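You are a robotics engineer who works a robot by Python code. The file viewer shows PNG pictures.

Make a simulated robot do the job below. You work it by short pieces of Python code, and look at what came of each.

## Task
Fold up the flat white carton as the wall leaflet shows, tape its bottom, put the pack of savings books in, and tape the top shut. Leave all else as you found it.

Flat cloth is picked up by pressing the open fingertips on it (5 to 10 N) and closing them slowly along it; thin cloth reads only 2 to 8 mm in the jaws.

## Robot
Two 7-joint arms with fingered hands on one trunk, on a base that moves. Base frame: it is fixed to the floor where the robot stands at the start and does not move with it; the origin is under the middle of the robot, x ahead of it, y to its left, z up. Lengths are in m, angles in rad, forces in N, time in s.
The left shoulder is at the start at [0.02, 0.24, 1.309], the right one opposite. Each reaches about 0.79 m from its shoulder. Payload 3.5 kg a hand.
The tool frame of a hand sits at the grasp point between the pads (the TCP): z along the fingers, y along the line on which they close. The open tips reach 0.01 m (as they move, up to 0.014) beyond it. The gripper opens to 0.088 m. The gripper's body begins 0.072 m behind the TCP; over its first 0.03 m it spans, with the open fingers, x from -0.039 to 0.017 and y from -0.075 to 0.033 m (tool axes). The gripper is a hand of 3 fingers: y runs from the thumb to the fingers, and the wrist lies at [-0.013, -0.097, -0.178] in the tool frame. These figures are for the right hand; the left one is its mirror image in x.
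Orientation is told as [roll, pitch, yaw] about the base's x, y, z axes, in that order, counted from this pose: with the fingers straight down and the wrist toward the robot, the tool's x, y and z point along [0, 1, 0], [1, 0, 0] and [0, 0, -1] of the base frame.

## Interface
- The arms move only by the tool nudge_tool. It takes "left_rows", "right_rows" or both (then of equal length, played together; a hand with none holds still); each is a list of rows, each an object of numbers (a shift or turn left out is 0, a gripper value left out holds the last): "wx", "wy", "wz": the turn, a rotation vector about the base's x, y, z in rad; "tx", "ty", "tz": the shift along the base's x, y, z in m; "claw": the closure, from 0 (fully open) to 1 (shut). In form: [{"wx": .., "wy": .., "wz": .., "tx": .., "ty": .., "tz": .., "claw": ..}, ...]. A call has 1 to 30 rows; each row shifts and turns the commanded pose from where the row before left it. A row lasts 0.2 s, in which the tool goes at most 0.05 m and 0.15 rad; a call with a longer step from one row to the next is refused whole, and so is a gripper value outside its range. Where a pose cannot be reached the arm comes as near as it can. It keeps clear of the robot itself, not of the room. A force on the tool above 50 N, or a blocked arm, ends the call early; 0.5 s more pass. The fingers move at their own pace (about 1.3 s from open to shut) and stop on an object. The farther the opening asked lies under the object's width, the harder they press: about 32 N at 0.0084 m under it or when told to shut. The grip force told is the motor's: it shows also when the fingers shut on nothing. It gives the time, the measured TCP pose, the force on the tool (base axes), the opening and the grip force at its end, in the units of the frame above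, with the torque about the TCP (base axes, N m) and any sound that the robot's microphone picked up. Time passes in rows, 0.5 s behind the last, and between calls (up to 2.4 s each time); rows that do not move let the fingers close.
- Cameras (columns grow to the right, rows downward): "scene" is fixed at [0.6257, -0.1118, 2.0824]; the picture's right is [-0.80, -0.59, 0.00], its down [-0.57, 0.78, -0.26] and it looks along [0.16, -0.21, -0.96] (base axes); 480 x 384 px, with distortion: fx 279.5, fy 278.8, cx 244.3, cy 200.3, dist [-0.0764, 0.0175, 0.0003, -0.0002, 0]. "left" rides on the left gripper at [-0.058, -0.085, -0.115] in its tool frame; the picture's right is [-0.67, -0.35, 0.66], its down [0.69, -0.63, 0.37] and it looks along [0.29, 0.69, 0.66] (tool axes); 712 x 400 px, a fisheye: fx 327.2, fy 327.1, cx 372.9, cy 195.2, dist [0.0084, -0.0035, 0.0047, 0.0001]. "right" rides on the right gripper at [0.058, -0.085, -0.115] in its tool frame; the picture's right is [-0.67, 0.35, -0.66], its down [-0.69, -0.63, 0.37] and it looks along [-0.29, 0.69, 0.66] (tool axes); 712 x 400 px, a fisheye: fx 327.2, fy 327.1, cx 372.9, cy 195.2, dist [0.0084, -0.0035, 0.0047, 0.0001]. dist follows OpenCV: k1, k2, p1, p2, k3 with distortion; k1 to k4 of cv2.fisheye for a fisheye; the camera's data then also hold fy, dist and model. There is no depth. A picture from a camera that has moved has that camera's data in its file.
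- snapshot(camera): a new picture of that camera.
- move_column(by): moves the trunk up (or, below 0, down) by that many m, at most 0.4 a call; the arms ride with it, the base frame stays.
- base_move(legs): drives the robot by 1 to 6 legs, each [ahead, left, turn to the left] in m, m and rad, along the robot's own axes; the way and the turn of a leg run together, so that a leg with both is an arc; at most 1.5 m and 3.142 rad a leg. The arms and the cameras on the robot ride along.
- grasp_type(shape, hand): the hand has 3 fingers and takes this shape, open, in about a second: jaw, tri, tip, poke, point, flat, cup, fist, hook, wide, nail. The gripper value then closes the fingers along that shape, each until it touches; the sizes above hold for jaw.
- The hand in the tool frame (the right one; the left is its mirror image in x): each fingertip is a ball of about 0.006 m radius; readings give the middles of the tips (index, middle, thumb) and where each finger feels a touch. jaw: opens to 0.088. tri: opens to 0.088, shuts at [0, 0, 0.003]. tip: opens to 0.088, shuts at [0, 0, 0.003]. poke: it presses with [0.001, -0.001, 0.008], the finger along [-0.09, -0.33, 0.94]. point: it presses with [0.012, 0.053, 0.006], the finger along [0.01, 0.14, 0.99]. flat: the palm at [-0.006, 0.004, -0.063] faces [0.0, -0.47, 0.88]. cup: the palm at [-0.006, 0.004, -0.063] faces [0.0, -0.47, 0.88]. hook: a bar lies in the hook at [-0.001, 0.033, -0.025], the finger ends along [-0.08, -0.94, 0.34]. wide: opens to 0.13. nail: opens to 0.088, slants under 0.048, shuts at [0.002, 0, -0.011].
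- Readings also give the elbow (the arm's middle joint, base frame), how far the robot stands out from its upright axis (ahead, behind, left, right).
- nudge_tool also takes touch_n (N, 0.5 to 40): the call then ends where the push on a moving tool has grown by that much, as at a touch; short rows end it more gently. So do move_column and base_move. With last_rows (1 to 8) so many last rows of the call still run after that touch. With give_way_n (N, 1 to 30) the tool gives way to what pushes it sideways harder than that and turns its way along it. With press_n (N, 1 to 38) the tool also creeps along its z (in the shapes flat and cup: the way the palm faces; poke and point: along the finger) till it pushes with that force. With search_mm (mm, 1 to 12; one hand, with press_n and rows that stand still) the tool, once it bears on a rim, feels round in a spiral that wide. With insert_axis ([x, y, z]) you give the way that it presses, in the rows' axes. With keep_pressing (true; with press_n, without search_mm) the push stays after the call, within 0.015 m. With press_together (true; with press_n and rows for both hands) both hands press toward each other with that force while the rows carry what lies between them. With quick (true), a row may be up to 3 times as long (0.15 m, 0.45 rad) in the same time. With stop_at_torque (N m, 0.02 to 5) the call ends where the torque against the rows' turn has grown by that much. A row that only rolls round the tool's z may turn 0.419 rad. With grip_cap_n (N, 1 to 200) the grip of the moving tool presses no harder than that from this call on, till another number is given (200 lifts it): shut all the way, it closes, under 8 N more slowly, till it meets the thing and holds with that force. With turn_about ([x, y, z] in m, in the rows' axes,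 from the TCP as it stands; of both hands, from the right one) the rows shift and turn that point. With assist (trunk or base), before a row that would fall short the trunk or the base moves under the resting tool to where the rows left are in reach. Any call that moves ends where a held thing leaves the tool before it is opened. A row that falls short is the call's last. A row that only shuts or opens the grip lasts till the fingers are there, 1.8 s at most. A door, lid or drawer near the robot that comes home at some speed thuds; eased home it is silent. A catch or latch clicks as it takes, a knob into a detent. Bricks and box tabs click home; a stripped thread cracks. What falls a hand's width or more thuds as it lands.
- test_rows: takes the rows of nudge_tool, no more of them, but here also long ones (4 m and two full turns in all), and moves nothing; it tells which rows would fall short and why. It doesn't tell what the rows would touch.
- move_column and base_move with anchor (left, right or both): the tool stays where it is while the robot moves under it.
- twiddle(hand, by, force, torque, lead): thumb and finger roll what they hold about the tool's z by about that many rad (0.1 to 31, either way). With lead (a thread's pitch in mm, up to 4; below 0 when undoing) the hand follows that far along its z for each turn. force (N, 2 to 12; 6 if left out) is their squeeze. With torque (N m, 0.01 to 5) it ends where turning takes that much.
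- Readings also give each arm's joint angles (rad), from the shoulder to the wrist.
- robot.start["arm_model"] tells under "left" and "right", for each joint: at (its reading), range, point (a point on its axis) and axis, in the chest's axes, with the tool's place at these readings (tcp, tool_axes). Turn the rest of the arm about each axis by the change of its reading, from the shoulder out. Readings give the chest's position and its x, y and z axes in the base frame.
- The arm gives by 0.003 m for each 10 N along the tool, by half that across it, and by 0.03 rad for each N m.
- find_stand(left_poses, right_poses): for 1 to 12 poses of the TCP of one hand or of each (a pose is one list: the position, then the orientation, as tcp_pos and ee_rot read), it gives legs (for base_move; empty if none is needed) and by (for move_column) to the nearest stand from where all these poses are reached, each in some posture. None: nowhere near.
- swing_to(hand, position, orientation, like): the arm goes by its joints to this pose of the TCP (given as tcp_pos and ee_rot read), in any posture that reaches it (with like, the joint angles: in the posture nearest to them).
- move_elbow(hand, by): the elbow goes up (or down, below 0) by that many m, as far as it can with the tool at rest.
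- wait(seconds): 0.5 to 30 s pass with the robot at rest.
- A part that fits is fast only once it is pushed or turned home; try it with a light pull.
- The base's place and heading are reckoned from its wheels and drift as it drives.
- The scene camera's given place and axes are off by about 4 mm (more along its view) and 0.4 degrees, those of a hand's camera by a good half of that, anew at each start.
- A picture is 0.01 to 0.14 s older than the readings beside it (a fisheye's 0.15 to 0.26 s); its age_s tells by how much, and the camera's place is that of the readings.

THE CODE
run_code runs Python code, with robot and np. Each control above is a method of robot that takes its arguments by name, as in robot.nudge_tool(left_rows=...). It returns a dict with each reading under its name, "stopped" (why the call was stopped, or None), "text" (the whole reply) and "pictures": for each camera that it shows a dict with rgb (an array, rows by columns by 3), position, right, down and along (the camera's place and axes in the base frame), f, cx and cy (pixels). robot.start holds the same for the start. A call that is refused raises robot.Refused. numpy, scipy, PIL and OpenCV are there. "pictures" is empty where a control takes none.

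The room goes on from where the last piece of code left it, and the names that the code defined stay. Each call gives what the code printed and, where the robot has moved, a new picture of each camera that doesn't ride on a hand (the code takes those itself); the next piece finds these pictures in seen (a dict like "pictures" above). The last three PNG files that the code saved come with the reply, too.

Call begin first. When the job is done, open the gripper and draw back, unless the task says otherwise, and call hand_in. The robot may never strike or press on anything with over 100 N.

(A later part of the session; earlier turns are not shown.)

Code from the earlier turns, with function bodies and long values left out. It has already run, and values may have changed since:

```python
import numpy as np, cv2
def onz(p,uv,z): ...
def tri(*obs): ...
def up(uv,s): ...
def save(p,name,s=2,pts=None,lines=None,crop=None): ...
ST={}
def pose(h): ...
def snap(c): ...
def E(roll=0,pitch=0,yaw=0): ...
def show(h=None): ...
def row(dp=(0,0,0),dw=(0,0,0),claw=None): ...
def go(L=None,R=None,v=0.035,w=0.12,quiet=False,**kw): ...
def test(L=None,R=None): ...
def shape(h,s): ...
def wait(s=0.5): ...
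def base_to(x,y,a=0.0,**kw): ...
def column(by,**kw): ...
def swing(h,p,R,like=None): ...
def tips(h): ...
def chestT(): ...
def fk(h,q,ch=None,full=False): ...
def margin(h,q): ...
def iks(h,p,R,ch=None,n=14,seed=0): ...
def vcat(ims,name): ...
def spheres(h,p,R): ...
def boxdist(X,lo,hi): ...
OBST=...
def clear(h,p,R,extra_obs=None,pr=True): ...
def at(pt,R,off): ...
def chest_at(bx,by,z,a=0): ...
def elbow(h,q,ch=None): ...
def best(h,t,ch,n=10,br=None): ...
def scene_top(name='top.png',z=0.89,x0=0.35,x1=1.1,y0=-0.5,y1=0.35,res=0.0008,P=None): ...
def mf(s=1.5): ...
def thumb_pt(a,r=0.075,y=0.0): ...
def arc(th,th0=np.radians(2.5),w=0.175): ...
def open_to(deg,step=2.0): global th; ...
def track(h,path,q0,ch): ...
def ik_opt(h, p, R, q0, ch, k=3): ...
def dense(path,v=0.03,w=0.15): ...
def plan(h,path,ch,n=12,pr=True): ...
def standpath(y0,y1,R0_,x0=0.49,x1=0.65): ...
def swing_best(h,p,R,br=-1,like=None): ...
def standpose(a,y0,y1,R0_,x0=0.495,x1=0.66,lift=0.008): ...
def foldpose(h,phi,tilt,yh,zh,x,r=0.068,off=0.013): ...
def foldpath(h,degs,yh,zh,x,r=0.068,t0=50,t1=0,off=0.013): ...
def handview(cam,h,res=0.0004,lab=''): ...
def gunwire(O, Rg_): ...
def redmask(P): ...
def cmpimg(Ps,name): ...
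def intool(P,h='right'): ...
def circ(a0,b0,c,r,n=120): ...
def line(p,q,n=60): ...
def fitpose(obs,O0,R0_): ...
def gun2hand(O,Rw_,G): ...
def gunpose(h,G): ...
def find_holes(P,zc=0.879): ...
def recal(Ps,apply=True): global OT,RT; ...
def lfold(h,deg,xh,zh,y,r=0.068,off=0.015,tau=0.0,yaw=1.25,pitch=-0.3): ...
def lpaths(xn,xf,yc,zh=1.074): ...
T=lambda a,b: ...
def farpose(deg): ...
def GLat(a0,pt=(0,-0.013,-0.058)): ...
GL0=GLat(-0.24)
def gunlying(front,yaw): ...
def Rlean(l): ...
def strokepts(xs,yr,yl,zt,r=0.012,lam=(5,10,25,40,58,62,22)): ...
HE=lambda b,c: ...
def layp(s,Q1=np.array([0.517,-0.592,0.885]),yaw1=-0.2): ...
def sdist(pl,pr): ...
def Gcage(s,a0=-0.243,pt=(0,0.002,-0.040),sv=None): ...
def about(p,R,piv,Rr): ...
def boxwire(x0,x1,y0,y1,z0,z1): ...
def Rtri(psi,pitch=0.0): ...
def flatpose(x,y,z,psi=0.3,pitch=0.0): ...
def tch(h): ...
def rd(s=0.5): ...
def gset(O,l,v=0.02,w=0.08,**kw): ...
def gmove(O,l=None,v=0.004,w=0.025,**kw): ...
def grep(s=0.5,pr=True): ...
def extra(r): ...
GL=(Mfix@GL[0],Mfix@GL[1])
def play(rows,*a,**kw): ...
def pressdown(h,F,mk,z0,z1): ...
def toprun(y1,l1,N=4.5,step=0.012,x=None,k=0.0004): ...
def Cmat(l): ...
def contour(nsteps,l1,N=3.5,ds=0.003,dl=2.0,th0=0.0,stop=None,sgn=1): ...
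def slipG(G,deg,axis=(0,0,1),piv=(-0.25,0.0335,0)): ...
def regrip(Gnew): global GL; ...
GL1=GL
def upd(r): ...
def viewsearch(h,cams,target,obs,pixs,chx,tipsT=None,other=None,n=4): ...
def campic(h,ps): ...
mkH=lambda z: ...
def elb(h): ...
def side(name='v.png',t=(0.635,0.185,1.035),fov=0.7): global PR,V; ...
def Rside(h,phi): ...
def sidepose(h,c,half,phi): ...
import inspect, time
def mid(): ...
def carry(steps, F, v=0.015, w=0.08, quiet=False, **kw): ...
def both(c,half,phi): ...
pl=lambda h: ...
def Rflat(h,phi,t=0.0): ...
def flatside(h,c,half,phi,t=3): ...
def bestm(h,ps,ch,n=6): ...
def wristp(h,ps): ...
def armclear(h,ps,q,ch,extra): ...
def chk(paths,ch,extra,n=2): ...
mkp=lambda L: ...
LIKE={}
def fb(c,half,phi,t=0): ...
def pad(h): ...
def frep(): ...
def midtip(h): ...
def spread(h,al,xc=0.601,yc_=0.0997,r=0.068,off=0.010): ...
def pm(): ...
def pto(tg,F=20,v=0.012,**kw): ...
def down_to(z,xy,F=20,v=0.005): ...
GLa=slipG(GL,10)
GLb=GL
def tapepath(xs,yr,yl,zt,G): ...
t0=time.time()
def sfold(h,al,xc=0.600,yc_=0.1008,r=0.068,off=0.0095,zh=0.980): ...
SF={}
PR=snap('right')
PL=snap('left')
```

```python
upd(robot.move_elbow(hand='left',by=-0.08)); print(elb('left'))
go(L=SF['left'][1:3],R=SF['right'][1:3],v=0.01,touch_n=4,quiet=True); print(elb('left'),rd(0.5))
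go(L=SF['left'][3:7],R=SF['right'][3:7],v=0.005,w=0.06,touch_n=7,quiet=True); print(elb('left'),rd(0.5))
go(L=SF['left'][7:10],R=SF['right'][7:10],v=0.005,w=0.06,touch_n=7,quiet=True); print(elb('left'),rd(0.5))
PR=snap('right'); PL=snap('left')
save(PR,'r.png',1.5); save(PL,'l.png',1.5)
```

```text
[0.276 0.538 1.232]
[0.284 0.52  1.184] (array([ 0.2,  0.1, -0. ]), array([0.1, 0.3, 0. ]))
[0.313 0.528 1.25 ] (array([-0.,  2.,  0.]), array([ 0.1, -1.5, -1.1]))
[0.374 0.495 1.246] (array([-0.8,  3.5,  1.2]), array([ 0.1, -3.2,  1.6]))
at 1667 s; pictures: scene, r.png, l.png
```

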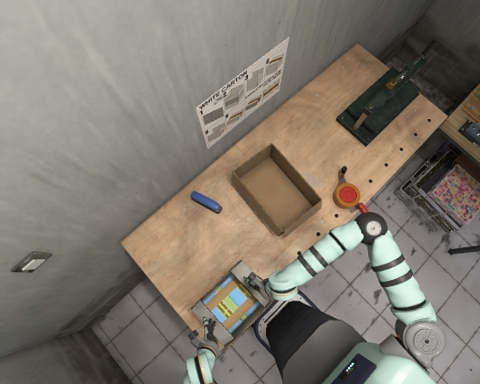

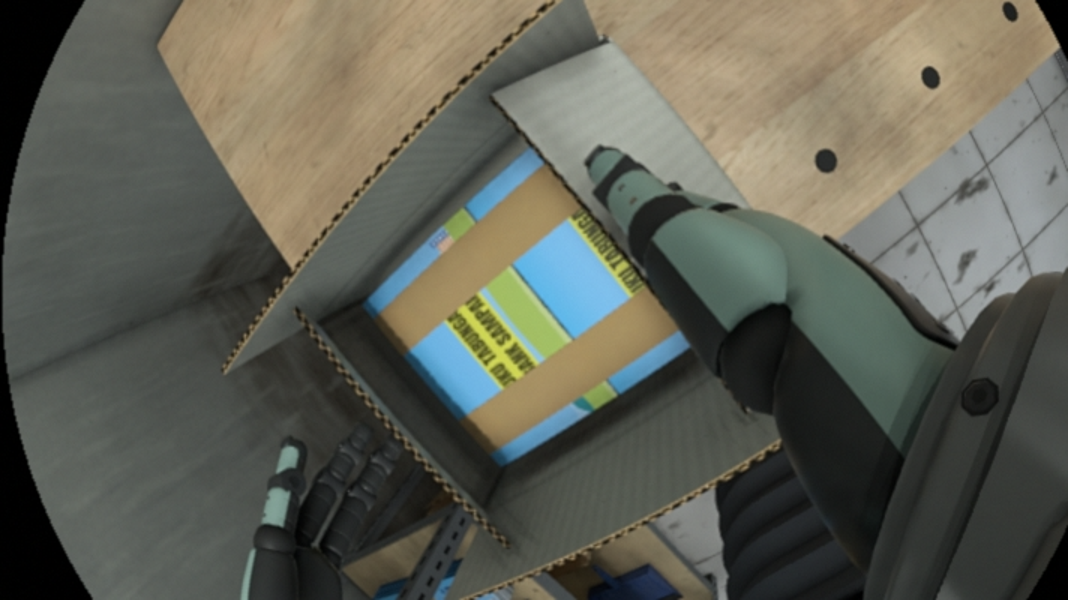

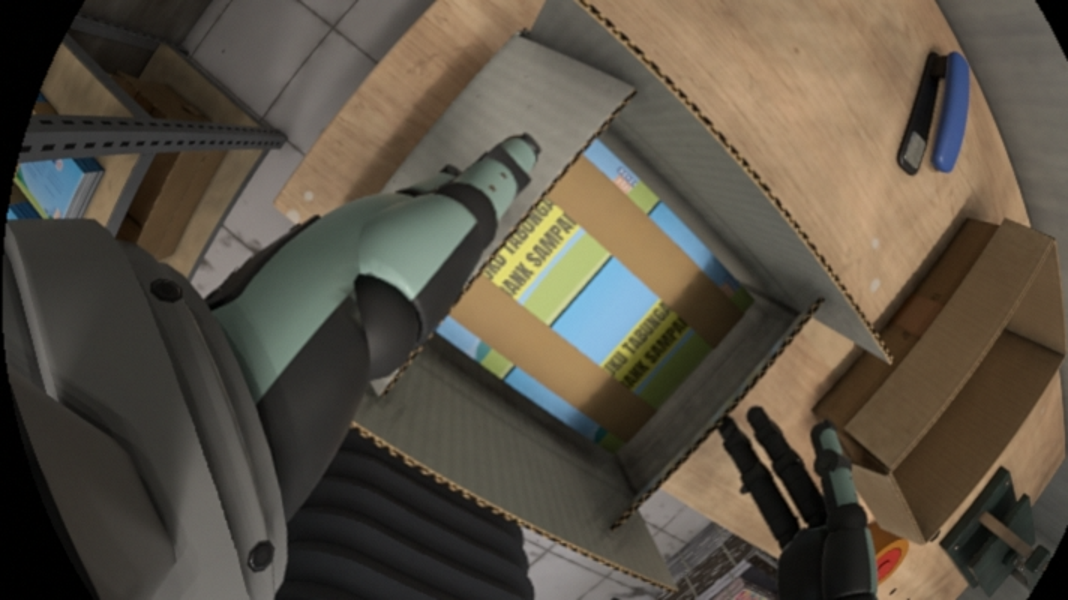

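```python
for a in (60,75,88,94,98,101,104,107):
    go(L=[sfold('left',a)],R=[sfold('right',a)],v=0.004,w=0.06,touch_n=8,quiet=True,ok=True); f=rd(0.5); print(a,f,np.round(tips('left')[1],3),np.round(tips('right')[1],3))
    if max(f[0][2],f[1][2])>7.5 or ST['stopped']: break
wait(3); print(rd(0.5))
PR=snap('right'); save(PR,'r0.png',1.2)
go(L=[sfold('left',80)],R=[sfold('right',80)],v=0.005,quiet=True)
go(**fb([0.602,0.1008,1.11],0.11,10),v=0.015,touch_n=4,quiet=True)
wait(0.5)
PR=snap('right'); PL=snap('left')
save(PR,'r.png',1.5); save(PL,'l.png',1.5)
```

```text
60 (array([0.2, 0.9, 3.4]), array([ 1.4, -2.7,  2.2])) [0.598 0.181 1.027] [0.596 0.025 1.022]
75 (array([0.7, 0.8, 3.7]), array([-0. , -1.8,  3.1])) [0.598 0.171 1.007] [0.599 0.033 1.006]
88 (array([0.3, 1.3, 2.7]), array([ 0.9, -1. ,  2.6])) [0.599 0.166 0.99 ] [0.597 0.039 0.992]
94 (array([0.5, 0.4, 2.7]), array([1.1, 0.7, 3. ])) [0.598 0.163 0.985] [0.597 0.04  0.983]
98 (array([0.3, 0.1, 2.4]), array([0.2, 0.6, 2.5])) [0.595 0.162 0.981] [0.595 0.037 0.98 ]
101 (array([ 0. , -0.1,  2.5]), array([-0.7,  0.7,  1.7])) [0.598 0.163 0.977] [0.596 0.035 0.979]
104 (array([ 0.7, -0.5,  1.7]), array([-0.9,  0.4,  2.5])) [0.597 0.162 0.974] [0.599 0.035 0.972]
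   >> STOP stopped in row 2 (right hand): the force on the tool changed by as much as was asked; the commanded pose now lies on the row's line, as far along as the tool got | left joints allow a turn about the tool's z of: [4.538, -6.283] | right joints allow a turn about the tool's z of: [5.76, -0.524] | stopped in row 2 (right hand): the force on the tool changed by as much as was asked; the commanded pose now lies on the row's line, as far along as the tool got
107 (array([-0.3, -1.1,  4.6]), array([-0.5, -0.3,  3.9])) [0.598 0.166 0.973] [0.597 0.035 0.973]
(array([-1.3, -1. ,  4.5]), array([ 0.4, -0.3,  4.6]))
at 1693 s; pictures: scene, r0.png, r.png, l.png
```

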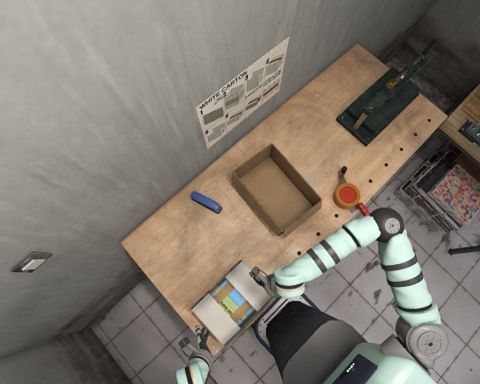

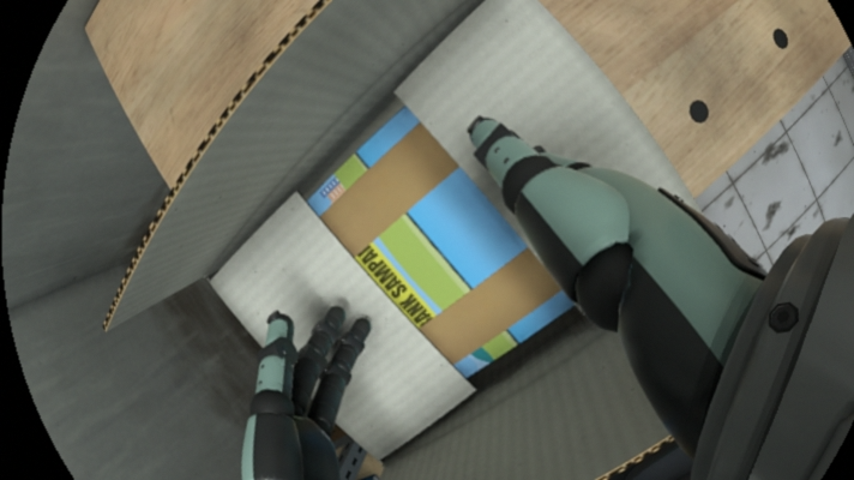

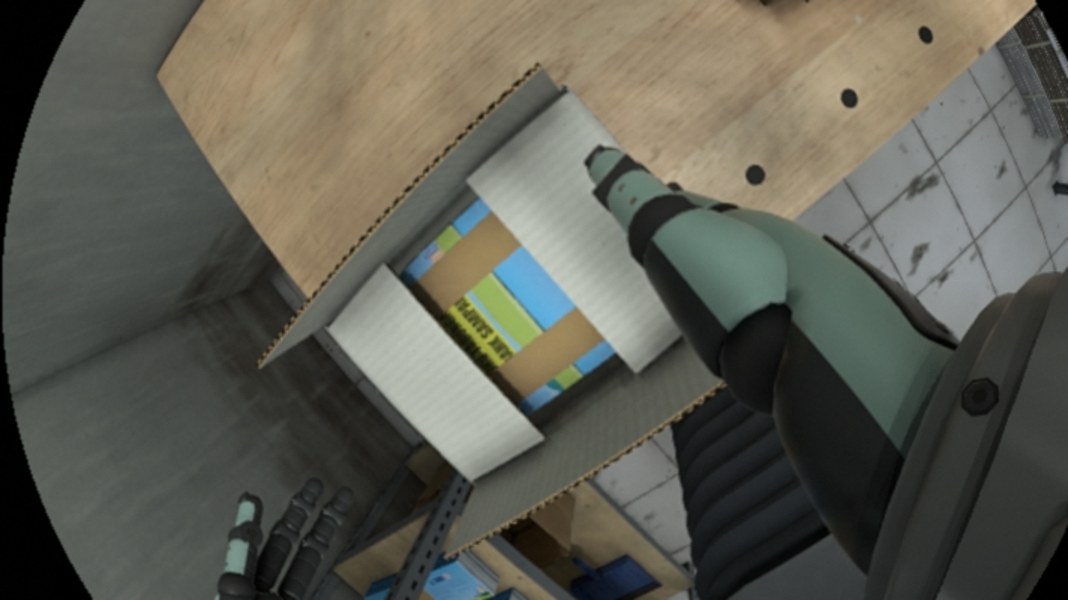

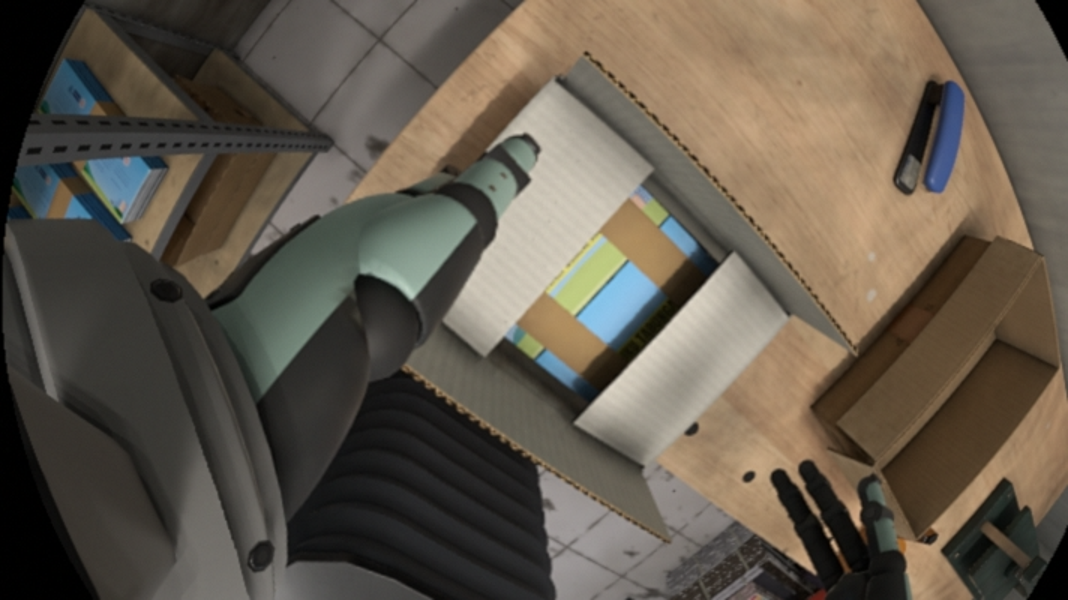

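```python
for k,(a,b) in {'Lfar':((388,264),(652,167)),'Lnear':((544,438),(487,357)),'Rfar':((466,182),(735,251)),'Rnear':((637,373),(575,424))}.items():
    print(k,tri((PR,up(a,1.5)),(PL,up(b,1.5))))
PLa=PL
go(R=[flatside('right',[0.62,-0.06,1.11],0.11,10,0)],v=0.02,touch_n=4,quiet=True); wait(0.5)
PR=snap('right'); save(PR,'r.png',1.5,lines=boxwire(0.62,0.99,-0.49,-0.205,0.88,1.01))
save(PLa,'l.png',4,crop=(510,140,712,380))
```

```text
Lfar (array([0.6874, 0.1463, 0.9916]), array([0.0024, 0.0024]))
Lnear (array([0.5157, 0.1458, 0.9986]), array([0.0037, 0.0037]))
Rfar (array([0.6877, 0.0603, 0.9947]), array([0.0019, 0.0019]))
Rnear (array([0.5128, 0.0598, 0.9948]), array([0.0036, 0.0036]))
at 1700 s; pictures: scene, r.png, l.png
```

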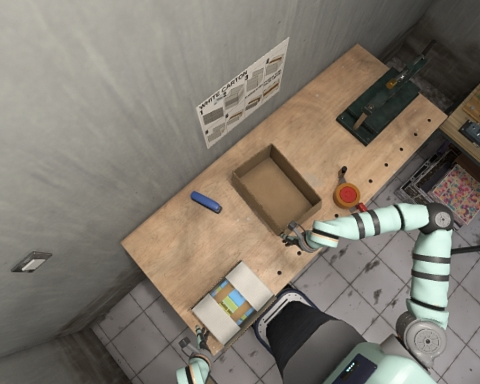

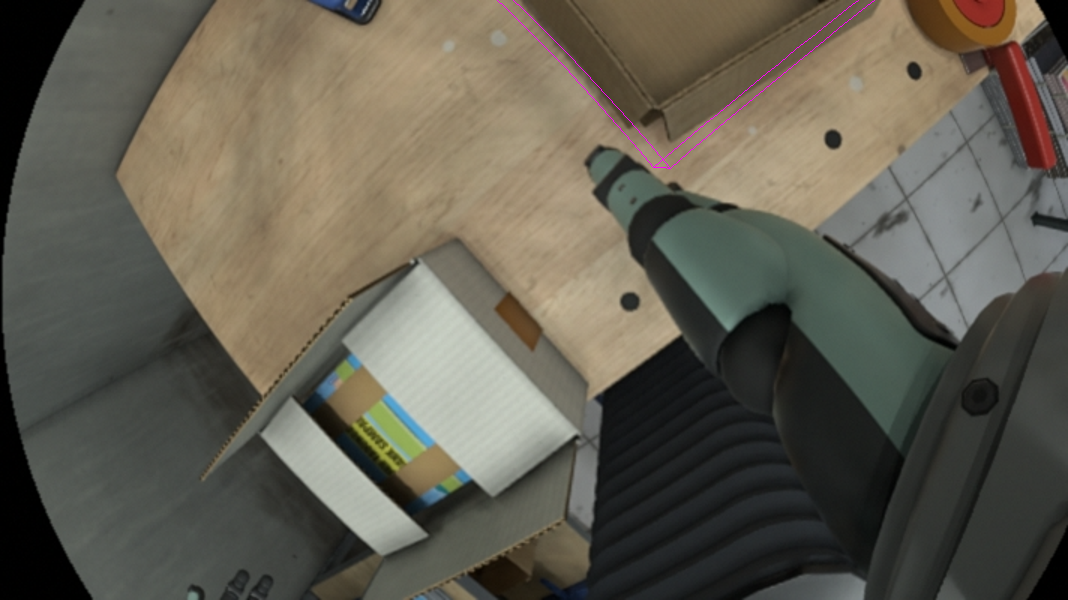

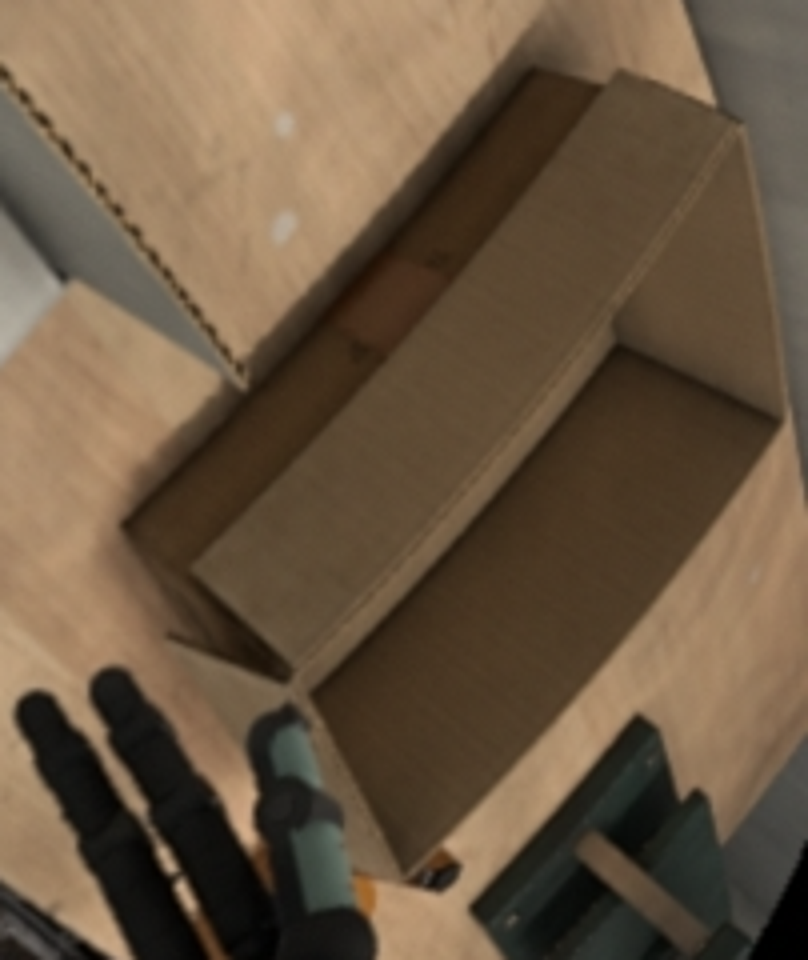

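```python
cv=lambda uv:np.array([510+uv[0]/4-0.375,140+uv[1]/4-0.375])
for k,(a,b) in {'rim corner':((657,108),(296,685)),'left flap low':((630,128),(190,570)),'front flap low':((670,140),(168,634))}.items():
    print(k,tri((PR,up(a,1.5)),(PLa,cv(b))))
for yc_ in (0.075,0.05,0.025,0.0):
    for lam in (92,82):
        o=[]
        for G_ in (GLa,GLb):
            ps=gun2hand((0.605,yc_+0.133+0.005,0.926),Rlean(lam),G_); o.append((clear('left',*ps,pr=False),np.round(wristp('left',ps),2).tolist()))
        print(yc_,lam,o)
```

```text
rim corner (array([ 0.6545, -0.2233,  1.0083]), array([0.0014, 0.0014]))
left flap low (array([ 0.6591, -0.2073,  0.9388]), array([0.0021, 0.0021]))
front flap low (array([ 0.6337, -0.2242,  0.9399]), array([0.0027, 0.0027]))
0.075 92 [((0.118, 'shelf', 'wrist'), [0.55, 0.57, 0.86]), ((0.122, 'shelf', 'wrist'), [0.55, 0.55, 0.84])]
0.075 82 [((0.116, 'shelf', 'wrist'), [0.55, 0.58, 0.92]), ((0.12, 'shelf', 'wrist'), [0.55, 0.56, 0.9])]
0.05 92 [((0.125, 'shelf', 'wrist'), [0.55, 0.54, 0.86]), ((0.123, 'table', 'cambody'), [0.55, 0.53, 0.84])]
0.05 82 [((0.123, 'shelf', 'wrist'), [0.55, 0.55, 0.92]), ((0.128, 'shelf', 'wrist'), [0.55, 0.54, 0.9])]
0.025 92 [((0.12, 'table', 'cam'), [0.55, 0.52, 0.86]), ((0.098, 'table', 'cambody'), [0.55, 0.5, 0.84])]
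0.025 82 [((0.131, 'table', 'cam'), [0.55, 0.53, 0.92]), ((0.112, 'table', 'cam'), [0.55, 0.51, 0.9])]
0.0 92 [((0.095, 'table', 'cam'), [0.55, 0.49, 0.86]), ((0.073, 'table', 'cambody'), [0.55, 0.48, 0.84])]
0.0 82 [((0.106, 'table', 'cam'), [0.55, 0.5, 0.92]), ((0.087, 'table', 'cam'), [0.55, 0.49, 0.9])]
at 1700 s; pictures: none, as the robot has not moved
```

```python
OBST['brown']=([0.634,-0.49,0.87],[0.99,-0.207,1.01])
xs,ycn,zt=0.62,0.05,0.987
t0=time.time()
def bm(h,ps,ch,n=8):
    S=iks(h,ps[0],ps[1],ch,n); o={}
    for q in S:
        q=ik_opt(h,ps[0],ps[1],q,ch,k=6)[0]; b=int(np.sign(q[5])); o[b]=max(o.get(b,-1),round(float(margin(h,q)),2))
    return o
for bx,by,ba,z in [(0.12,0.02,0,1.12),(0.08,0.02,0,1.12),(0.06,0.02,0,1.08),(0.14,0.02,0,1.2),(0.12,0.02,-0.1,1.16),(0.10,0.02,0,1.26),(0.06,0.02,0,1.22)]:
    ch=chest_at(bx,by,z,ba)
    path=tapepath(xs,ycn-0.133,ycn+0.133,zt,GLa)
    res=plan('left',path,ch,n=8,pr=False); r1=plan('left',path[:5],ch,n=8,pr=False) if not res else res
    print((bx,by,ba,z),'L',[(round(float(m),2),int(np.sign(Qq[0][5]))) for m,Qq in res[:2]],'Lfirst',[(round(float(m),2),int(np.sign(Qq[0][5]))) for m,Qq in r1[:2]],
      'Rhold',bm('right',flatpose(xs,ycn,zt+0.006,0.3,0.07),ch),'Rview',bm('right',flatpose(xs-0.03,ycn+0.071,zt+0.006,-0.27,0.13),ch))
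print(time.time()-t0)
```

```text
(0.12, 0.02, 0, 1.12) L [(0.65, 1), (0.28, 1)] Lfirst [(0.65, 1), (0.28, 1)] Rhold {-1: 0.24, 1: 0.15} Rview {1: 0.46, -1: 0.02}
(0.08, 0.02, 0, 1.12) L [(0.76, 1), (0.4, 1)] Lfirst [(0.76, 1), (0.4, 1)] Rhold {-1: 0.37, 1: 0.13} Rview {1: 0.48, -1: 0.09}
(0.06, 0.02, 0, 1.08) L [(0.79, 1), (0.37, 1)] Lfirst [(0.79, 1), (0.37, 1)] Rhold {-1: 0.35, 1: 0.08} Rview {1: 0.48, -1: 0.03}
(0.14, 0.02, 0, 1.2) L [(0.49, 1), (0.34, 1)] Lfirst [(0.49, 1), (0.34, 1)] Rhold {-1: 0.37, 1: 0.19} Rview {1: 0.29, -1: 0.16}
(0.12, 0.02, -0.1, 1.16) L [(0.56, 1), (0.26, 1)] Lfirst [(0.56, 1), (0.26, 1)] Rhold {-1: 0.41, 1: 0.13} Rview {1: 0.33, -1: 0.09}
(0.1, 0.02, 0, 1.26) L [] Lfirst [(0.72, 1), (0.68, 1)] Rhold {-1: 0.66, 1: 0.15} Rview {1: 0.41, -1: 0.21}
(0.06, 0.02, 0, 1.22) L [] Lfirst [(0.68, 1), (0.65, 1)] Rhold {-1: 0.67, 1: 0.09} Rview {1: 0.34, -1: 0.24}
12.682597875595093
at 1700 s; pictures: none, as the robot has not moved
```

```python
cc=np.array([0.600,0.1015,0.94])
A_=[(cc+[0,0,0.14],0.155),(cc,0.147)]
pp={h:[flatside(h,c_,hf,12,10) for c_,hf in A_] for h in ('left','right')}
chk({h:[pose(h)]+pp[h]+[flatside(h,cc+[0.02,-0.051,0],0.15,12,10)] for h in pp},None,{},1)
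go(L=pp['left'],R=pp['right'],v=0.015,touch_n=4,quiet=True); print(elb('left'))
go(**fb(cc,0.1335,12,10),v=0.003,touch_n=4,ok=True,quiet=True)
carry([((0,0,0),(0,0,0))]*6,11,quiet=True); wait(1.0); frep()
carry([((0.02,-0.0515,0),(0,0,0))],11,v=0.003); frep()
cp=pm()
go(**fb(cp,0.136,12,10),v=0.002,quiet=True); go(**fb(cp,0.147,12,10),v=0.004,quiet=True)
go(**fb(cp+[0,0,0.16],0.147,12,5),v=0.015,quiet=True,touch_n=4)
go(**fb([0.62,0.05,1.11],0.11,10),v=0.015,touch_n=4,quiet=True)
wait(0.5)
PR=snap('right'); PL=snap('left')
W=boxwire(0.527,0.713,-0.083,0.183,0.88,0.982)
save(PR,'r.png',1.5,lines=W); save(PL,'l.png',1.5,lines=W)
```

```text
left 0.43 [ 0.78  1.04 -0.45  2.09 -2.2   1.86 -1.17] [ 0.86  1.19 -1.2   1.88 -1.71  0.8  -1.16] (0.028, 'shelf') (0.116, 'table', 'knuckle') [0.37 0.5  1.25]
right 0.42 [ 0.88  1.   -0.55  2.   -2.2   1.83 -1.16] [ 1.07  1.03 -1.4   1.89 -1.87  0.72 -0.82] (0.109, 'brown') (0.063, 'brown', 'knuckle') [ 0.42 -0.43  1.25]
[0.314 0.516 1.211]
left pad [0.6004 0.2293 0.9391] tips n [-0.0579 -0.059  -0.0577] touch [[-0.01, 0.062, -0.055], [0.009, 0.072, -0.056], None]
right pad [ 0.5999 -0.0271  0.9393] tips n [-0.0585 -0.0604 -0.0568] touch [[0.01, 0.062, -0.055], [-0.009, 0.072, -0.055], None]
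left p [0.6054 0.1431 1.0108] rpy [-0.546  1.169  1.056] F [-1.6 12.6  0.3] M [0.94 0.13 0.23] w 0.0804 g 0.1 flat q [ 0.66  1.04 -0.88  1.9  -2.03  1.1  -1.14]
right p [ 0.6056 -0.0389  1.0108] rpy [ 0.564  1.178 -1.037] F [-1.  -9.2 -1.7] M [-0.63  0.06 -0.16] w 0.0002 g 0.1 flat q [ 1.21  0.98 -1.55  1.88 -1.88  0.64 -0.68]
mid [0.6055 0.0521 1.0108] gap 0.182 (array([-1.3, 12.2,  0.4]), array([-0.8, -8.8, -0.7])) [[True, True, False], [True, True, False]]
left pad [0.6203 0.1822 0.9397] tips n [-0.0562 -0.0573 -0.0577] touch [[-0.009, 0.062, -0.052], [0.009, 0.072, -0.055], None]
right pad [ 0.6206 -0.0771  0.9394] tips n [-0.0553 -0.0564 -0.0568] touch [[0.01, 0.061, -0.052], [-0.009, 0.071, -0.052], None]
at 1732 s; pictures: scene, r.png, l.png
```

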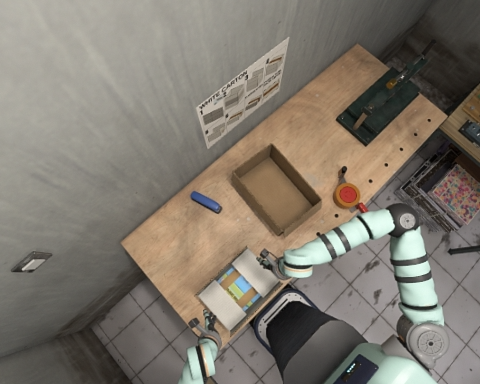

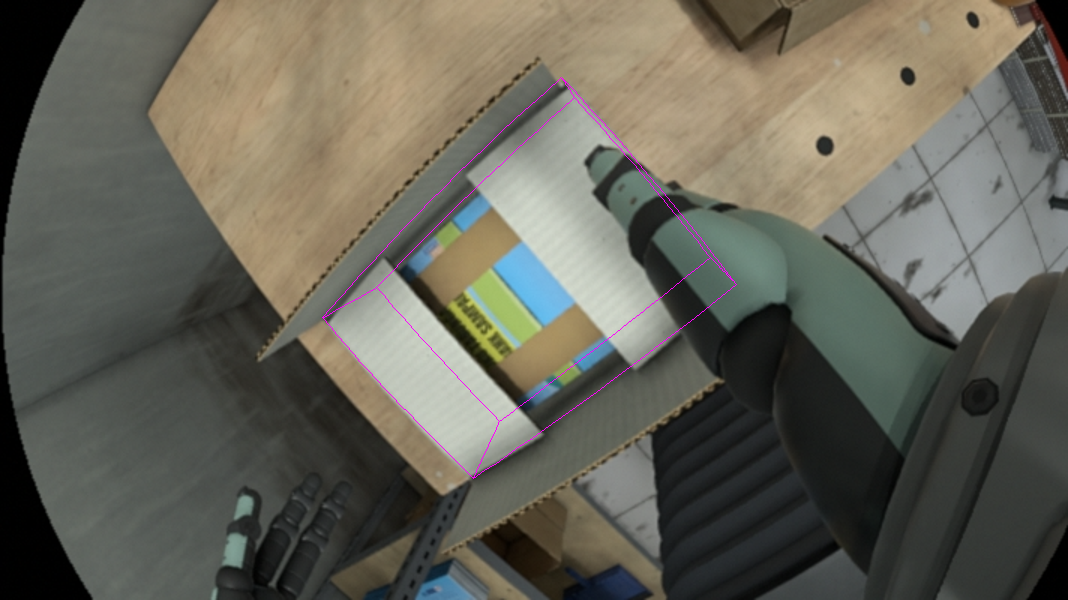

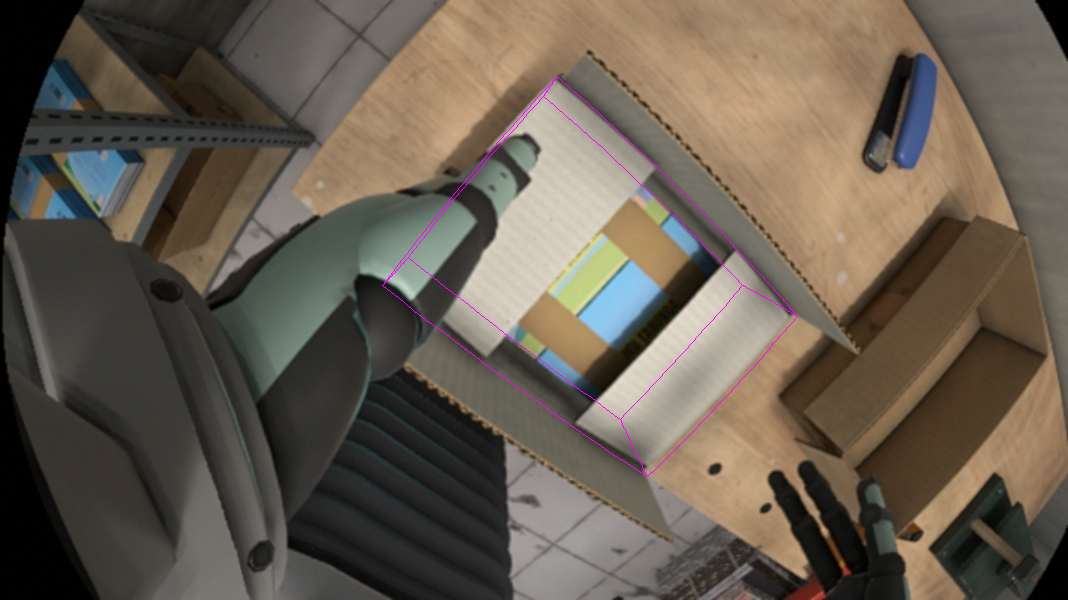

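```python
for k,(a,b) in {'FRtop':((540,59),(858,352)),'FLtop':((258,360),(589,52)),'Lfar':((386,258),(654,167)),'Rfar':((466,177),(737,251))}.items():
    print(k,tri((PR,up(a,1.5)),(PL,up(b,1.5))))
print(np.round(onz(PR,up((446,553),1.5),1.072),4),np.round(onz(PL,up((671,541),1.5),1.072),4))
go(**fb([0.66,0.05,1.20],0.17,30),v=0.025,touch_n=5,quiet=True)
base_to(0.10,0.01,0.0); column(0.04)
CX,CY,ZH=0.620,0.0525,0.9835
def farpose2(deg,xf_,yc_,zh):
    ph=np.radians(deg); d=np.array([-np.sin(ph),0,np.cos(ph)]); n=np.array([np.cos(ph),0,np.sin(ph)]); H=np.array([xf_,yc_-np.interp(deg,[30,90],[0.002,0.02]),zh])
    R=E(0,np.interp(deg,[30,90],[0,-0.15]),np.interp(deg,[30,90],[0.9,1.25]))
    if deg<=0: return (H+0.091*d+[0.019,0,-0.017],R)
    return (H+np.interp(deg,[0,45],[0.074,0.068])*d+np.interp(deg,[0,45,90],[0.019,0.014,0.012])*n,R)
degs=[-10,0,15,30,45,60,75,88]
LF={'left':[lfold('left',d_,CX-0.091,ZH,CY+np.interp(d_,[30,90],[0.002,0.02])) for d_ in degs],'right':[farpose2(d_,CX+0.091,CY,ZH) for d_ in degs]}
for h in LF: LF[h]=[(LF[h][0][0]+[0,0,0.07],LF[h][0][1])]+LF[h]
o=chk(LF,None,{},6)
print([sdist(a,b) for a,b in zip(LF['left'],LF['right'])])
show()
```

```text
FRtop (array([ 0.7106, -0.0783,  1.0682]), array([0.0009, 0.0009]))
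FLtop (array([0.7106, 0.1771, 1.0779]), array([0.002, 0.002]))
Lfar (array([0.7075, 0.095 , 0.9928]), array([0.0022, 0.0022]))
Rfar (array([0.7068, 0.0086, 0.9961]), array([0.0022, 0.0022]))
[0.5221 0.1832 1.072 ] [ 0.5282 -0.0713  1.072 ]
base (array([0.1   , 0.0096]), np.float64(-0.012672113570860288)) [0.503, 0.262, 0.562, 0.517]
chest [0.0743 0.0098 1.3482] [-0.419, 0.036]
left 0.49 [ 0.54  0.63 -0.52  2.03 -2.32  1.32  2.47] [ 0.9   0.75 -1.17  1.41 -1.4   0.61  2.08] (0.156, 'shelf') (0.159, 'table', 'thumbbase') [0.36 0.4  1.23]
left 0.48 [ 0.69  0.83 -0.76  2.03  1.55 -1.01  0.07] [ 0.69  0.62 -0.8   1.41  1.8  -0.9  -0.6 ] (0.122, 'shelf') (0.159, 'table', 'thumbbase') [0.33 0.38 1.17]
left 0.47 [ 1.73  0.99 -2.07  2.04  2.03  0.1  -0.48] [ 0.7   0.62 -0.82  1.41  1.81 -0.89 -0.61] (0.137, 'shelf') (0.159, 'table', 'thumbbase') [0.33 0.38 1.17]
left 0.44 [ 1.59  1.04 -1.9   2.05 -2.34  0.07 -2.44] [ 1.46  0.72 -2.09  1.41 -2.32 -0.38 -2.24] (0.137, 'shelf') (0.159, 'table', 'thumbbase') [0.42 0.35 1.35]
right no path
[(np.float64(0.113), 'knuckle', 'cambody'), (np.float64(0.113), 'knuckle', 'cambody'), (np.float64(0.09), 'knuckle', 'cambody'), (np.float64(0.061), 'knuckle', 'cambody'), (np.float64(0.039), 'knuckle', 'cam'), (np.float64(0.037), 'knuckle', 'cam'), (np.float64(0.047), 'knuckle', 'palm2'), (np.float64(0.033), 'knuckle', 'palm2'), (np.float64(0.025), 'knuckle', 'knuckle')]
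left p [0.5549 0.1647 1.298 ] rpy [-0.886  0.866  0.827] F [-0.6 -1.3  0.5] M [ 0.   -0.02 -0.02] w 0.0805 g 0.0 flat q [ 1.1   1.35 -0.75  2.13 -1.99  1.35 -0.98]
right p [ 0.5564 -0.0771  1.2959] rpy [ 0.885  0.872 -0.819] F [-1.   0.5  0.5] M [ 0.03  0.04 -0.02] w 0.0002 g 0.0 flat q [ 1.42  1.21 -1.1   2.11 -2.02  1.23 -0.74]
at 1739 s; pictures: scene
```

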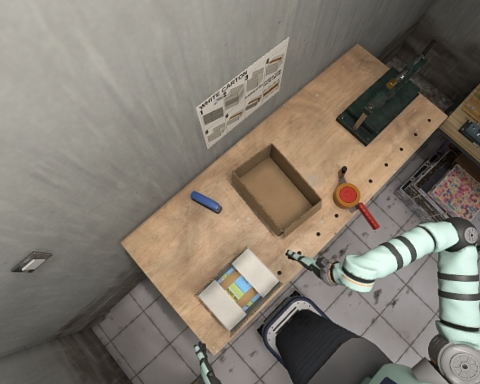

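```python
for bx,by,z in [(0.16,0.01,1.34),(0.16,0.01,1.28),(0.18,0.01,1.30),(0.14,0.01,1.25)]:
    print((bx,by,z)); o=chk(LF,chest_at(bx,by,z),{},3)
```

```text
(0.16, 0.01, 1.34)
left 0.26 [ 0.42  0.61 -0.49  2.26 -2.46  1.43  2.54] [ 0.57  0.7  -0.79  1.7  -1.99  0.88  2.29] (0.147, 'shelf') (0.159, 'table', 'thumbbase') [0.35 0.41 1.15]
left 0.25 [ 0.48  0.71 -0.57  2.26  1.47 -1.29  0.23] [ 0.68  0.79 -0.96  1.71  1.65 -0.71 -0.41] (0.122, 'shelf') (0.159, 'table', 'thumbbase') [0.37 0.42 1.18]
left 0.24 [ 1.87  0.98 -2.24  2.27  2.35  0.34 -0.87] [ 0.92  0.89 -1.31  1.72  1.77 -0.42 -0.48] (0.128, 'shelf') (0.159, 'table', 'thumbbase') [0.4  0.43 1.24]
right 0.72 [ 1.39  0.38 -1.17  1.02  1.7  -1.07  0.27] [ 1.01  0.53 -1.2   1.4   1.58 -0.75 -0.15] (0.134, 'brown') (0.135, 'brown', 'wrist') [ 0.45 -0.31  1.22]
right 0.17 [ 1.25  0.29 -0.85  1.02 -2.36  1.28  2.7 ] [ 0.85  0.44 -0.94  1.39 -2.17  0.97  2.46] (0.128, 'brown') (0.135, 'brown', 'wrist') [ 0.43 -0.3   1.17]
right 0.03 [ 2.    0.19 -2.54  1.01 -2.66 -0.48 -0.8 ] [ 1.64  0.45 -2.19  1.39 -2.26 -0.17 -2.13] (0.141, 'brown') (0.135, 'brown', 'wrist') [ 0.5  -0.24  1.37]
(0.16, 0.01, 1.28)
left 0.2 [ 0.56  0.58 -0.37  2.31 -2.48  1.64  2.58] [ 0.59  0.69 -0.62  1.83 -2.13  1.11  2.35] (0.147, 'shelf') (0.159, 'table', 'thumbbase') [0.36 0.41 1.09]
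left 0.2 [ 0.63  0.73 -0.48  2.32  1.61 -1.43  0.41] [ 0.73  0.83 -0.85  1.84  1.65 -0.86 -0.21] (0.122, 'shelf') (0.159, 'table', 'thumbbase') [0.38 0.43 1.14]
left 0.17 [ 1.07  1.14 -1.05  2.34  1.45 -0.77  0.44] [ 0.73  0.83 -0.85  1.84  1.65 -0.86 -0.21] (0.086, 'shelf') (0.159, 'table', 'thumbbase') [0.38 0.43 1.14]
right 0.79 [ 1.48  0.42 -1.09  1.06  1.75 -1.21  0.33] [ 1.1   0.6  -1.14  1.52  1.6  -0.87 -0.  ] (0.125, 'brown') (0.135, 'brown', 'wrist') [ 0.46 -0.32  1.18]
right 0.18 [ 1.37  0.34 -0.84  1.05 -2.34  1.39  2.71] [ 0.92  0.48 -0.86  1.52 -2.24  1.13  2.52] (0.115, 'brown') (0.135, 'brown', 'wrist') [ 0.44 -0.31  1.13]
right 0.03 [ 2.14  0.24 -2.54  1.05 -2.69 -0.58 -0.69] [ 1.84  0.5  -2.24  1.52 -2.22 -0.2  -2.05] (0.141, 'brown') (0.135, 'brown', 'wrist') [ 0.49 -0.24  1.37]
(0.18, 0.01, 1.3)
left 0.14 [ 0.46  0.57 -0.4   2.37 -2.53  1.62  2.58] [ 0.51  0.69 -0.64  1.87 -2.16  1.07  2.36] (0.145, 'shelf') (0.159, 'table', 'thumbbase') [0.36 0.41 1.1 ]
left 0.13 [ 0.53  0.72 -0.5   2.38  1.54 -1.43  0.41] [ 0.66  0.84 -0.87  1.88  1.57 -0.82 -0.2 ] (0.12, 'shelf') (0.159, 'table', 'thumbbase') [0.38 0.44 1.15]
left 0.12 [ 2.06  1.02 -2.3   2.39  2.4   0.35 -0.84] [ 1.36  0.99 -1.8   1.9   1.7  -0.05 -0.31] (0.147, 'shelf') (0.159, 'table', 'thumbbase') [0.46 0.43 1.3 ]
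right 0.83 [ 1.46  0.48 -1.2   1.2   1.72 -1.12  0.42] [ 1.04  0.61 -1.16  1.59  1.51 -0.84  0.05] (0.125, 'brown') (0.135, 'brown', 'wrist') [ 0.47 -0.33  1.19]
right 0.14 [ 1.27  0.34 -0.8   1.19 -2.45  1.42  2.76] [ 0.83  0.47 -0.84  1.58 -2.33  1.14  2.53] (0.114, 'brown') (0.135, 'brown', 'wrist') [ 0.44 -0.31  1.13]
right 0.02 [ 2.15  0.25 -2.54  1.19 -2.63 -0.45 -0.81] [ 1.73  0.55 -2.14  1.58 -2.17 -0.07 -2.27] (0.141, 'brown') (0.135, 'brown', 'wrist') [ 0.51 -0.26  1.36]
(0.14, 0.01, 1.25)
left 0.24 [ 0.68  0.6  -0.34  2.27 -2.42  1.67  2.61] [ 0.68  0.71 -0.6   1.82 -2.1   1.15  2.37] (0.149, 'shelf') (0.159, 'table', 'thumbbase') [0.36 0.41 1.08]
left 0.23 [ 0.77  0.8  -0.49  2.28  1.69 -1.4   0.45] [ 0.78  0.82 -0.78  1.83  1.7  -0.96 -0.17] (0.125, 'shelf') (0.159, 'table', 'thumbbase') [0.37 0.43 1.11]
left 0.21 [ 2.03  1.19 -2.03  2.3  -2.15  0.1  -2.4 ] [ 1.73  0.95 -2.1   1.83 -2.28 -0.19 -2.31] (0.112, 'shelf') (0.159, 'table', 'thumbbase') [0.44 0.39 1.33]
right 0.77 [ 1.55  0.39 -1.03  0.94  1.8  -1.29  0.29] [ 1.14  0.6  -1.05  1.5   1.66 -0.97  0.  ] (0.12, 'brown') (0.135, 'brown', 'wrist') [ 0.45 -0.32  1.16]
right 0.21 [ 2.    0.4  -2.07  0.94 -0.73  0.74  2.59] [ 1.79  0.62 -2.03  1.5  -0.48  0.22  2.17] (0.141, 'brown') (0.135, 'brown', 'wrist') [ 0.48 -0.27  1.33]
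right 0.2 [ 1.5   0.35 -0.89  0.94 -2.22  1.38  2.66] [ 1.02  0.5  -0.84  1.5  -2.19  1.17  2.52] (0.112, 'brown') (0.135, 'brown', 'wrist') [ 0.44 -0.31  1.12]
at 1739 s; pictures: none, as the robot has not moved
```

```python
shape('left','jaw'); shape('right','jaw')
play({'left':[row(claw=1)],'right':[row(claw=1)]},grip_cap_n=10,quiet=True)
tg={'left':(np.array([0.53,0.20,1.22]),E(0,-0.3,-0.9)),'right':(np.array([0.57,-0.15,1.22]),E(0,-0.2,0.9))}
CART={'carton':([0.522,-0.08,0.88],[0.714,0.185,1.075])}
for h in ('left','right'):
    q0=np.array(ST[h+'_joint angles'])
    S=[q for q in iks(h,*tg[h],None,24) if q[5]<0 and q[4]>0]
    S=[ik_opt(h,*tg[h],q,None,10)[0] for q in S]
    S.sort(key=lambda q:abs(q[2]+0.5)-margin(h,q))
    q1=S[0]; LIKE[h]=q1; print(h,np.round(q0,2),np.round(q1,2),margin(h,q1))
    for s in np.linspace(0,1,7):
        q=q0+(q1-q0)*s; o=fk(h,q); print('  ',np.round(o[0],3),np.round(elbow(h,q),2),clear(h,o[0],o[1],extra_obs=CART,pr=False))
```

```text
left [ 1.11  1.35 -0.75  2.13 -1.99  1.35 -0.98] [ 0.5   1.03 -0.2   2.13  1.76 -1.32  0.31] 0.3834137674594169
   [0.552 0.163 1.304] [0.29 0.5  1.38] (0.229, 'carton', 'knuckle')
   [0.513 0.091 1.366] [0.3  0.5  1.36] (0.243, 'carton', 'knuckle')
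   [0.524 0.09  1.449] [0.29 0.5  1.33] (0.282, 'shelf', 'wrist')
   [0.581 0.141 1.474] [0.29 0.5  1.31] (0.274, 'carton', 'cambody')
   [0.631 0.195 1.411] [0.28 0.5  1.28] (0.231, 'carton', 'cambody')
   [0.616 0.211 1.302] [0.27 0.49 1.26] (0.227, 'carton', 'cam')
   [0.53 0.2  1.22] [0.26 0.49 1.23] (0.19, 'carton', 'thumbbase')
right [ 1.43  1.22 -1.1   2.12 -2.02  1.23 -0.73] [ 0.8   0.99 -0.48  1.95  1.75 -1.35  0.37] 0.5654384429811292
   [ 0.553 -0.077  1.299] [ 0.33 -0.44  1.42] (0.229, 'carton', 'knuckle')
   [ 0.514 -0.011  1.355] [ 0.33 -0.44  1.39] (0.236, 'carton', 'knuckle')
   [ 0.534 -0.006  1.436] [ 0.34 -0.45  1.37] (0.296, 'carton', 'knuckle')
   [ 0.602 -0.055  1.465] [ 0.33 -0.45  1.34] (0.284, 'carton', 'cambody')
   [ 0.66  -0.115  1.406] [ 0.33 -0.45  1.32] (0.25, 'carton', 'cambody')
   [ 0.651 -0.147  1.3  ] [ 0.32 -0.45  1.29] (0.245, 'carton', 'cam')
   [ 0.57 -0.15  1.22] [ 0.31 -0.45  1.26] (0.209, 'carton', 'knuckle')
at 1746 s; pictures: scene
```

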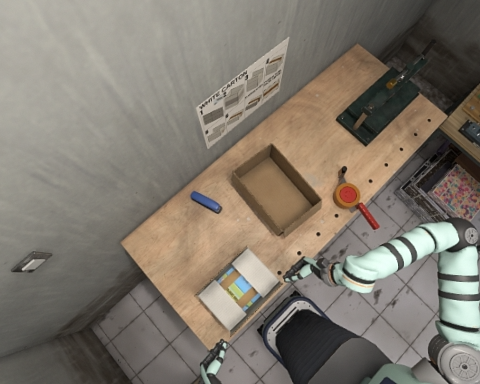

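```python
for h in ('left','right'):
    swing(h,*tg[h],LIKE[h]); print(ST['stopped'])
base_to(0.14,0.01,0.0); wait(1.0)
PR=snap('right'); PL=snap('left')
for P_ in (PL,PR): print(np.round(find_holes(P_),4))
W=boxwire(CX-0.093,CX+0.093,CY-0.132,CY+0.132,0.88,1.073)
save(PR,'r.png',1.5,lines=W); save(PL,'l.png',1.5,lines=W)
test(L=LF['left'],R=LF['right'])
```

```text
left p [0.5314 0.2    1.2201] rpy [-0.002 -0.301 -0.898] F [-0.5 -0.3 -0.2] M [ 0.02  0.01 -0.03] w 0.0 g 9.9 jaw q [ 0.52  1.09 -0.23  2.14  1.77 -1.26  0.31]
None
right p [ 0.5698 -0.1498  1.2201] rpy [ 0.006 -0.197  0.899] F [ 0.5 -0.2  0.3] M [-0.01 -0.   -0.03] w 0.0 g 9.6 jaw q [ 0.83  1.03 -0.52  1.96  1.76 -1.31  0.38]
None
base (array([0.1348, 0.0081]), np.float64(0.007327886429139702)) [0.51, 0.259, 0.567, 0.537]
[]
[[ 0.5425 -0.1148]]
TEST 11 every row is in reach
left fingertips at the last pose, as now bent (base frame): [[0.613, -0.088, 0.998], [0.628, -0.09, 0.998], [0.619, -0.084, 0.997]]
right fingertips at the last pose, as now bent (base frame): [[0.653, -0.134, 0.996], [0.662, -0.142, 0.997], [0.653, -0.141, 0.996]]
at 1760 s; pictures: scene, r.png, l.png
```

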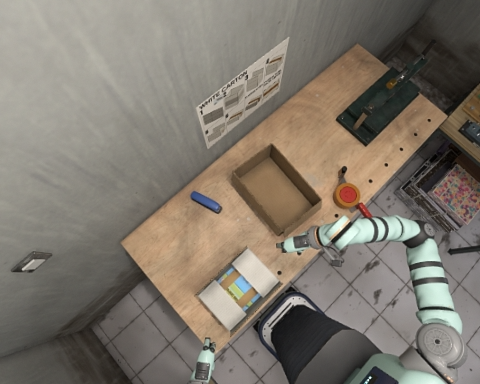

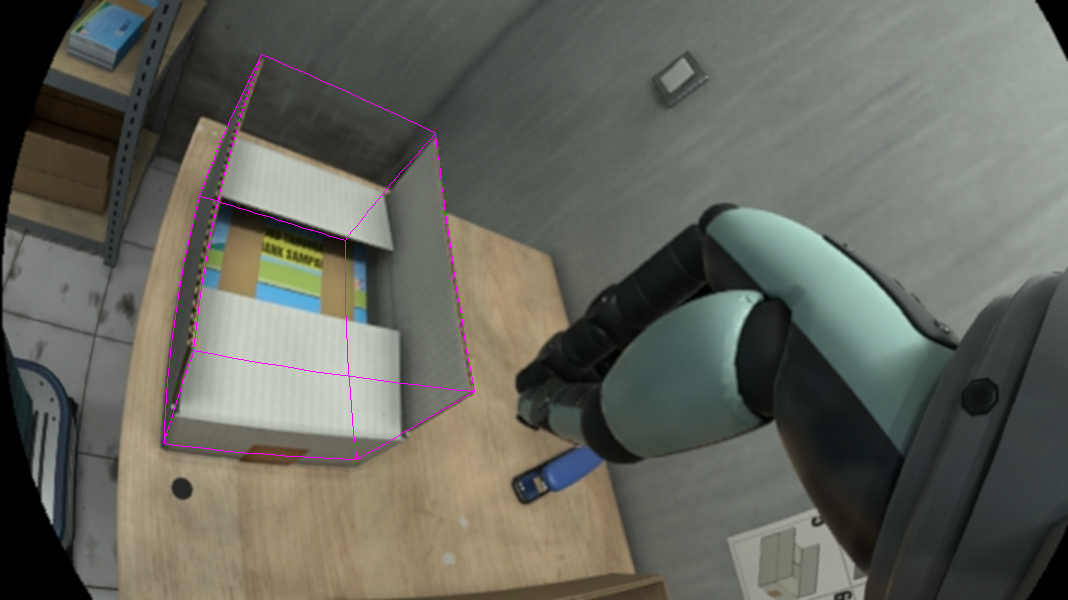

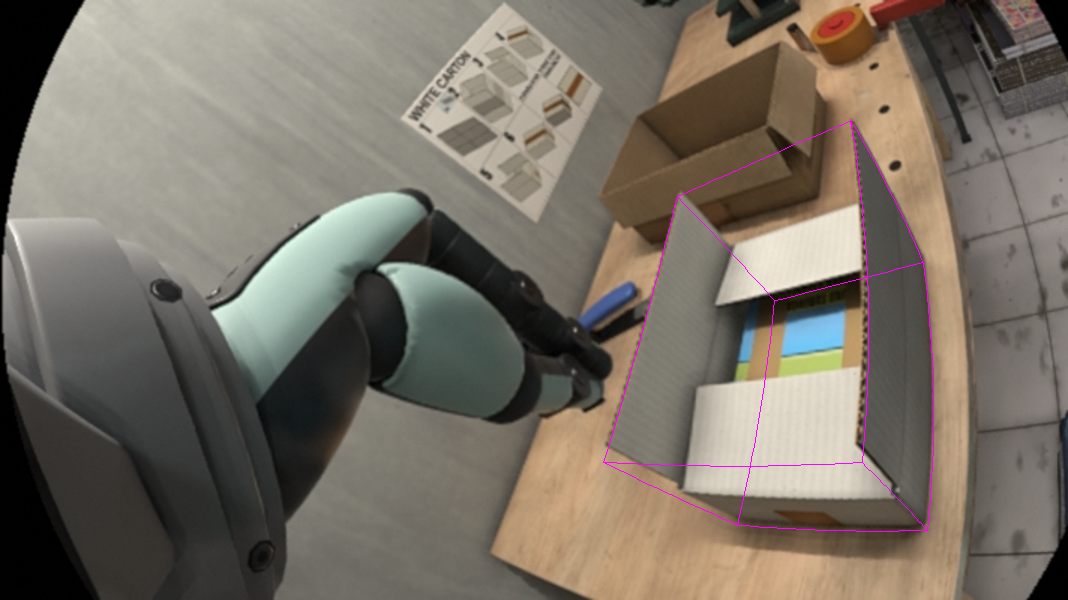

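```python
go(L=LF['left'][:1],R=LF['right'][:1],v=0.02,touch_n=4,quiet=True)
go(L=LF['left'][1:2],R=LF['right'][1:2],v=0.008,touch_n=3,quiet=True); print(rd(0.5))
for i in range(2,6):
    go(L=LF['left'][i:i+1],R=LF['right'][i:i+1],v=0.004,w=0.05,touch_n=9,quiet=True); print(degs[i-1],rd(0.5))
PR=snap('right'); PL=snap('left')
save(PR,'r.png',1.5,lines=W); save(PL,'l.png',1.5,lines=W)
```

```text
(array([-0.1, -0.2,  0.2]), array([-0.1,  0.2, -0.2]))
0 (array([-0.9,  0.1,  0.4]), array([-0. , -0. ,  0.3]))
15 (array([-7.2,  0.2, -0.2]), array([3.3, 0.2, 0.2]))
   >> STOP stopped in row 3 (left hand): the force on the tool changed by as much as was asked; the commanded pose now lies on the row's line, as far along as the tool got | left joints allow a turn about the tool's z of: [4.189, -1.571] | right joints allow a turn about the tool's z of: [1.745, -0.524] | stopped in row 3 (left hand): the force on the tool changed by as much as was asked; the commanded pose now lies on the row's line, as far along as the tool got
30 (array([-4.9,  0.5, -0. ]), array([ 8.2, -1. ,  0.9]))
   >> STOP stopped in row 3 (right hand): the force on the tool changed by as much as was asked; the commanded pose now lies on the row's line, as far along as the tool got | left joints allow a turn about the tool's z of: [4.189, -1.571] | right joints allow a turn about the tool's z of: [1.745, -0.524] | stopped in row 3 (right hand): the force on the tool changed by as much as was asked; the commanded pose now lies on the row's line, as far along as the tool got
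45 (array([-3.6,  0.9,  0.4]), array([3.1, 0.7, 1.1]))
at 1785 s; pictures: scene, r.png, l.png
```

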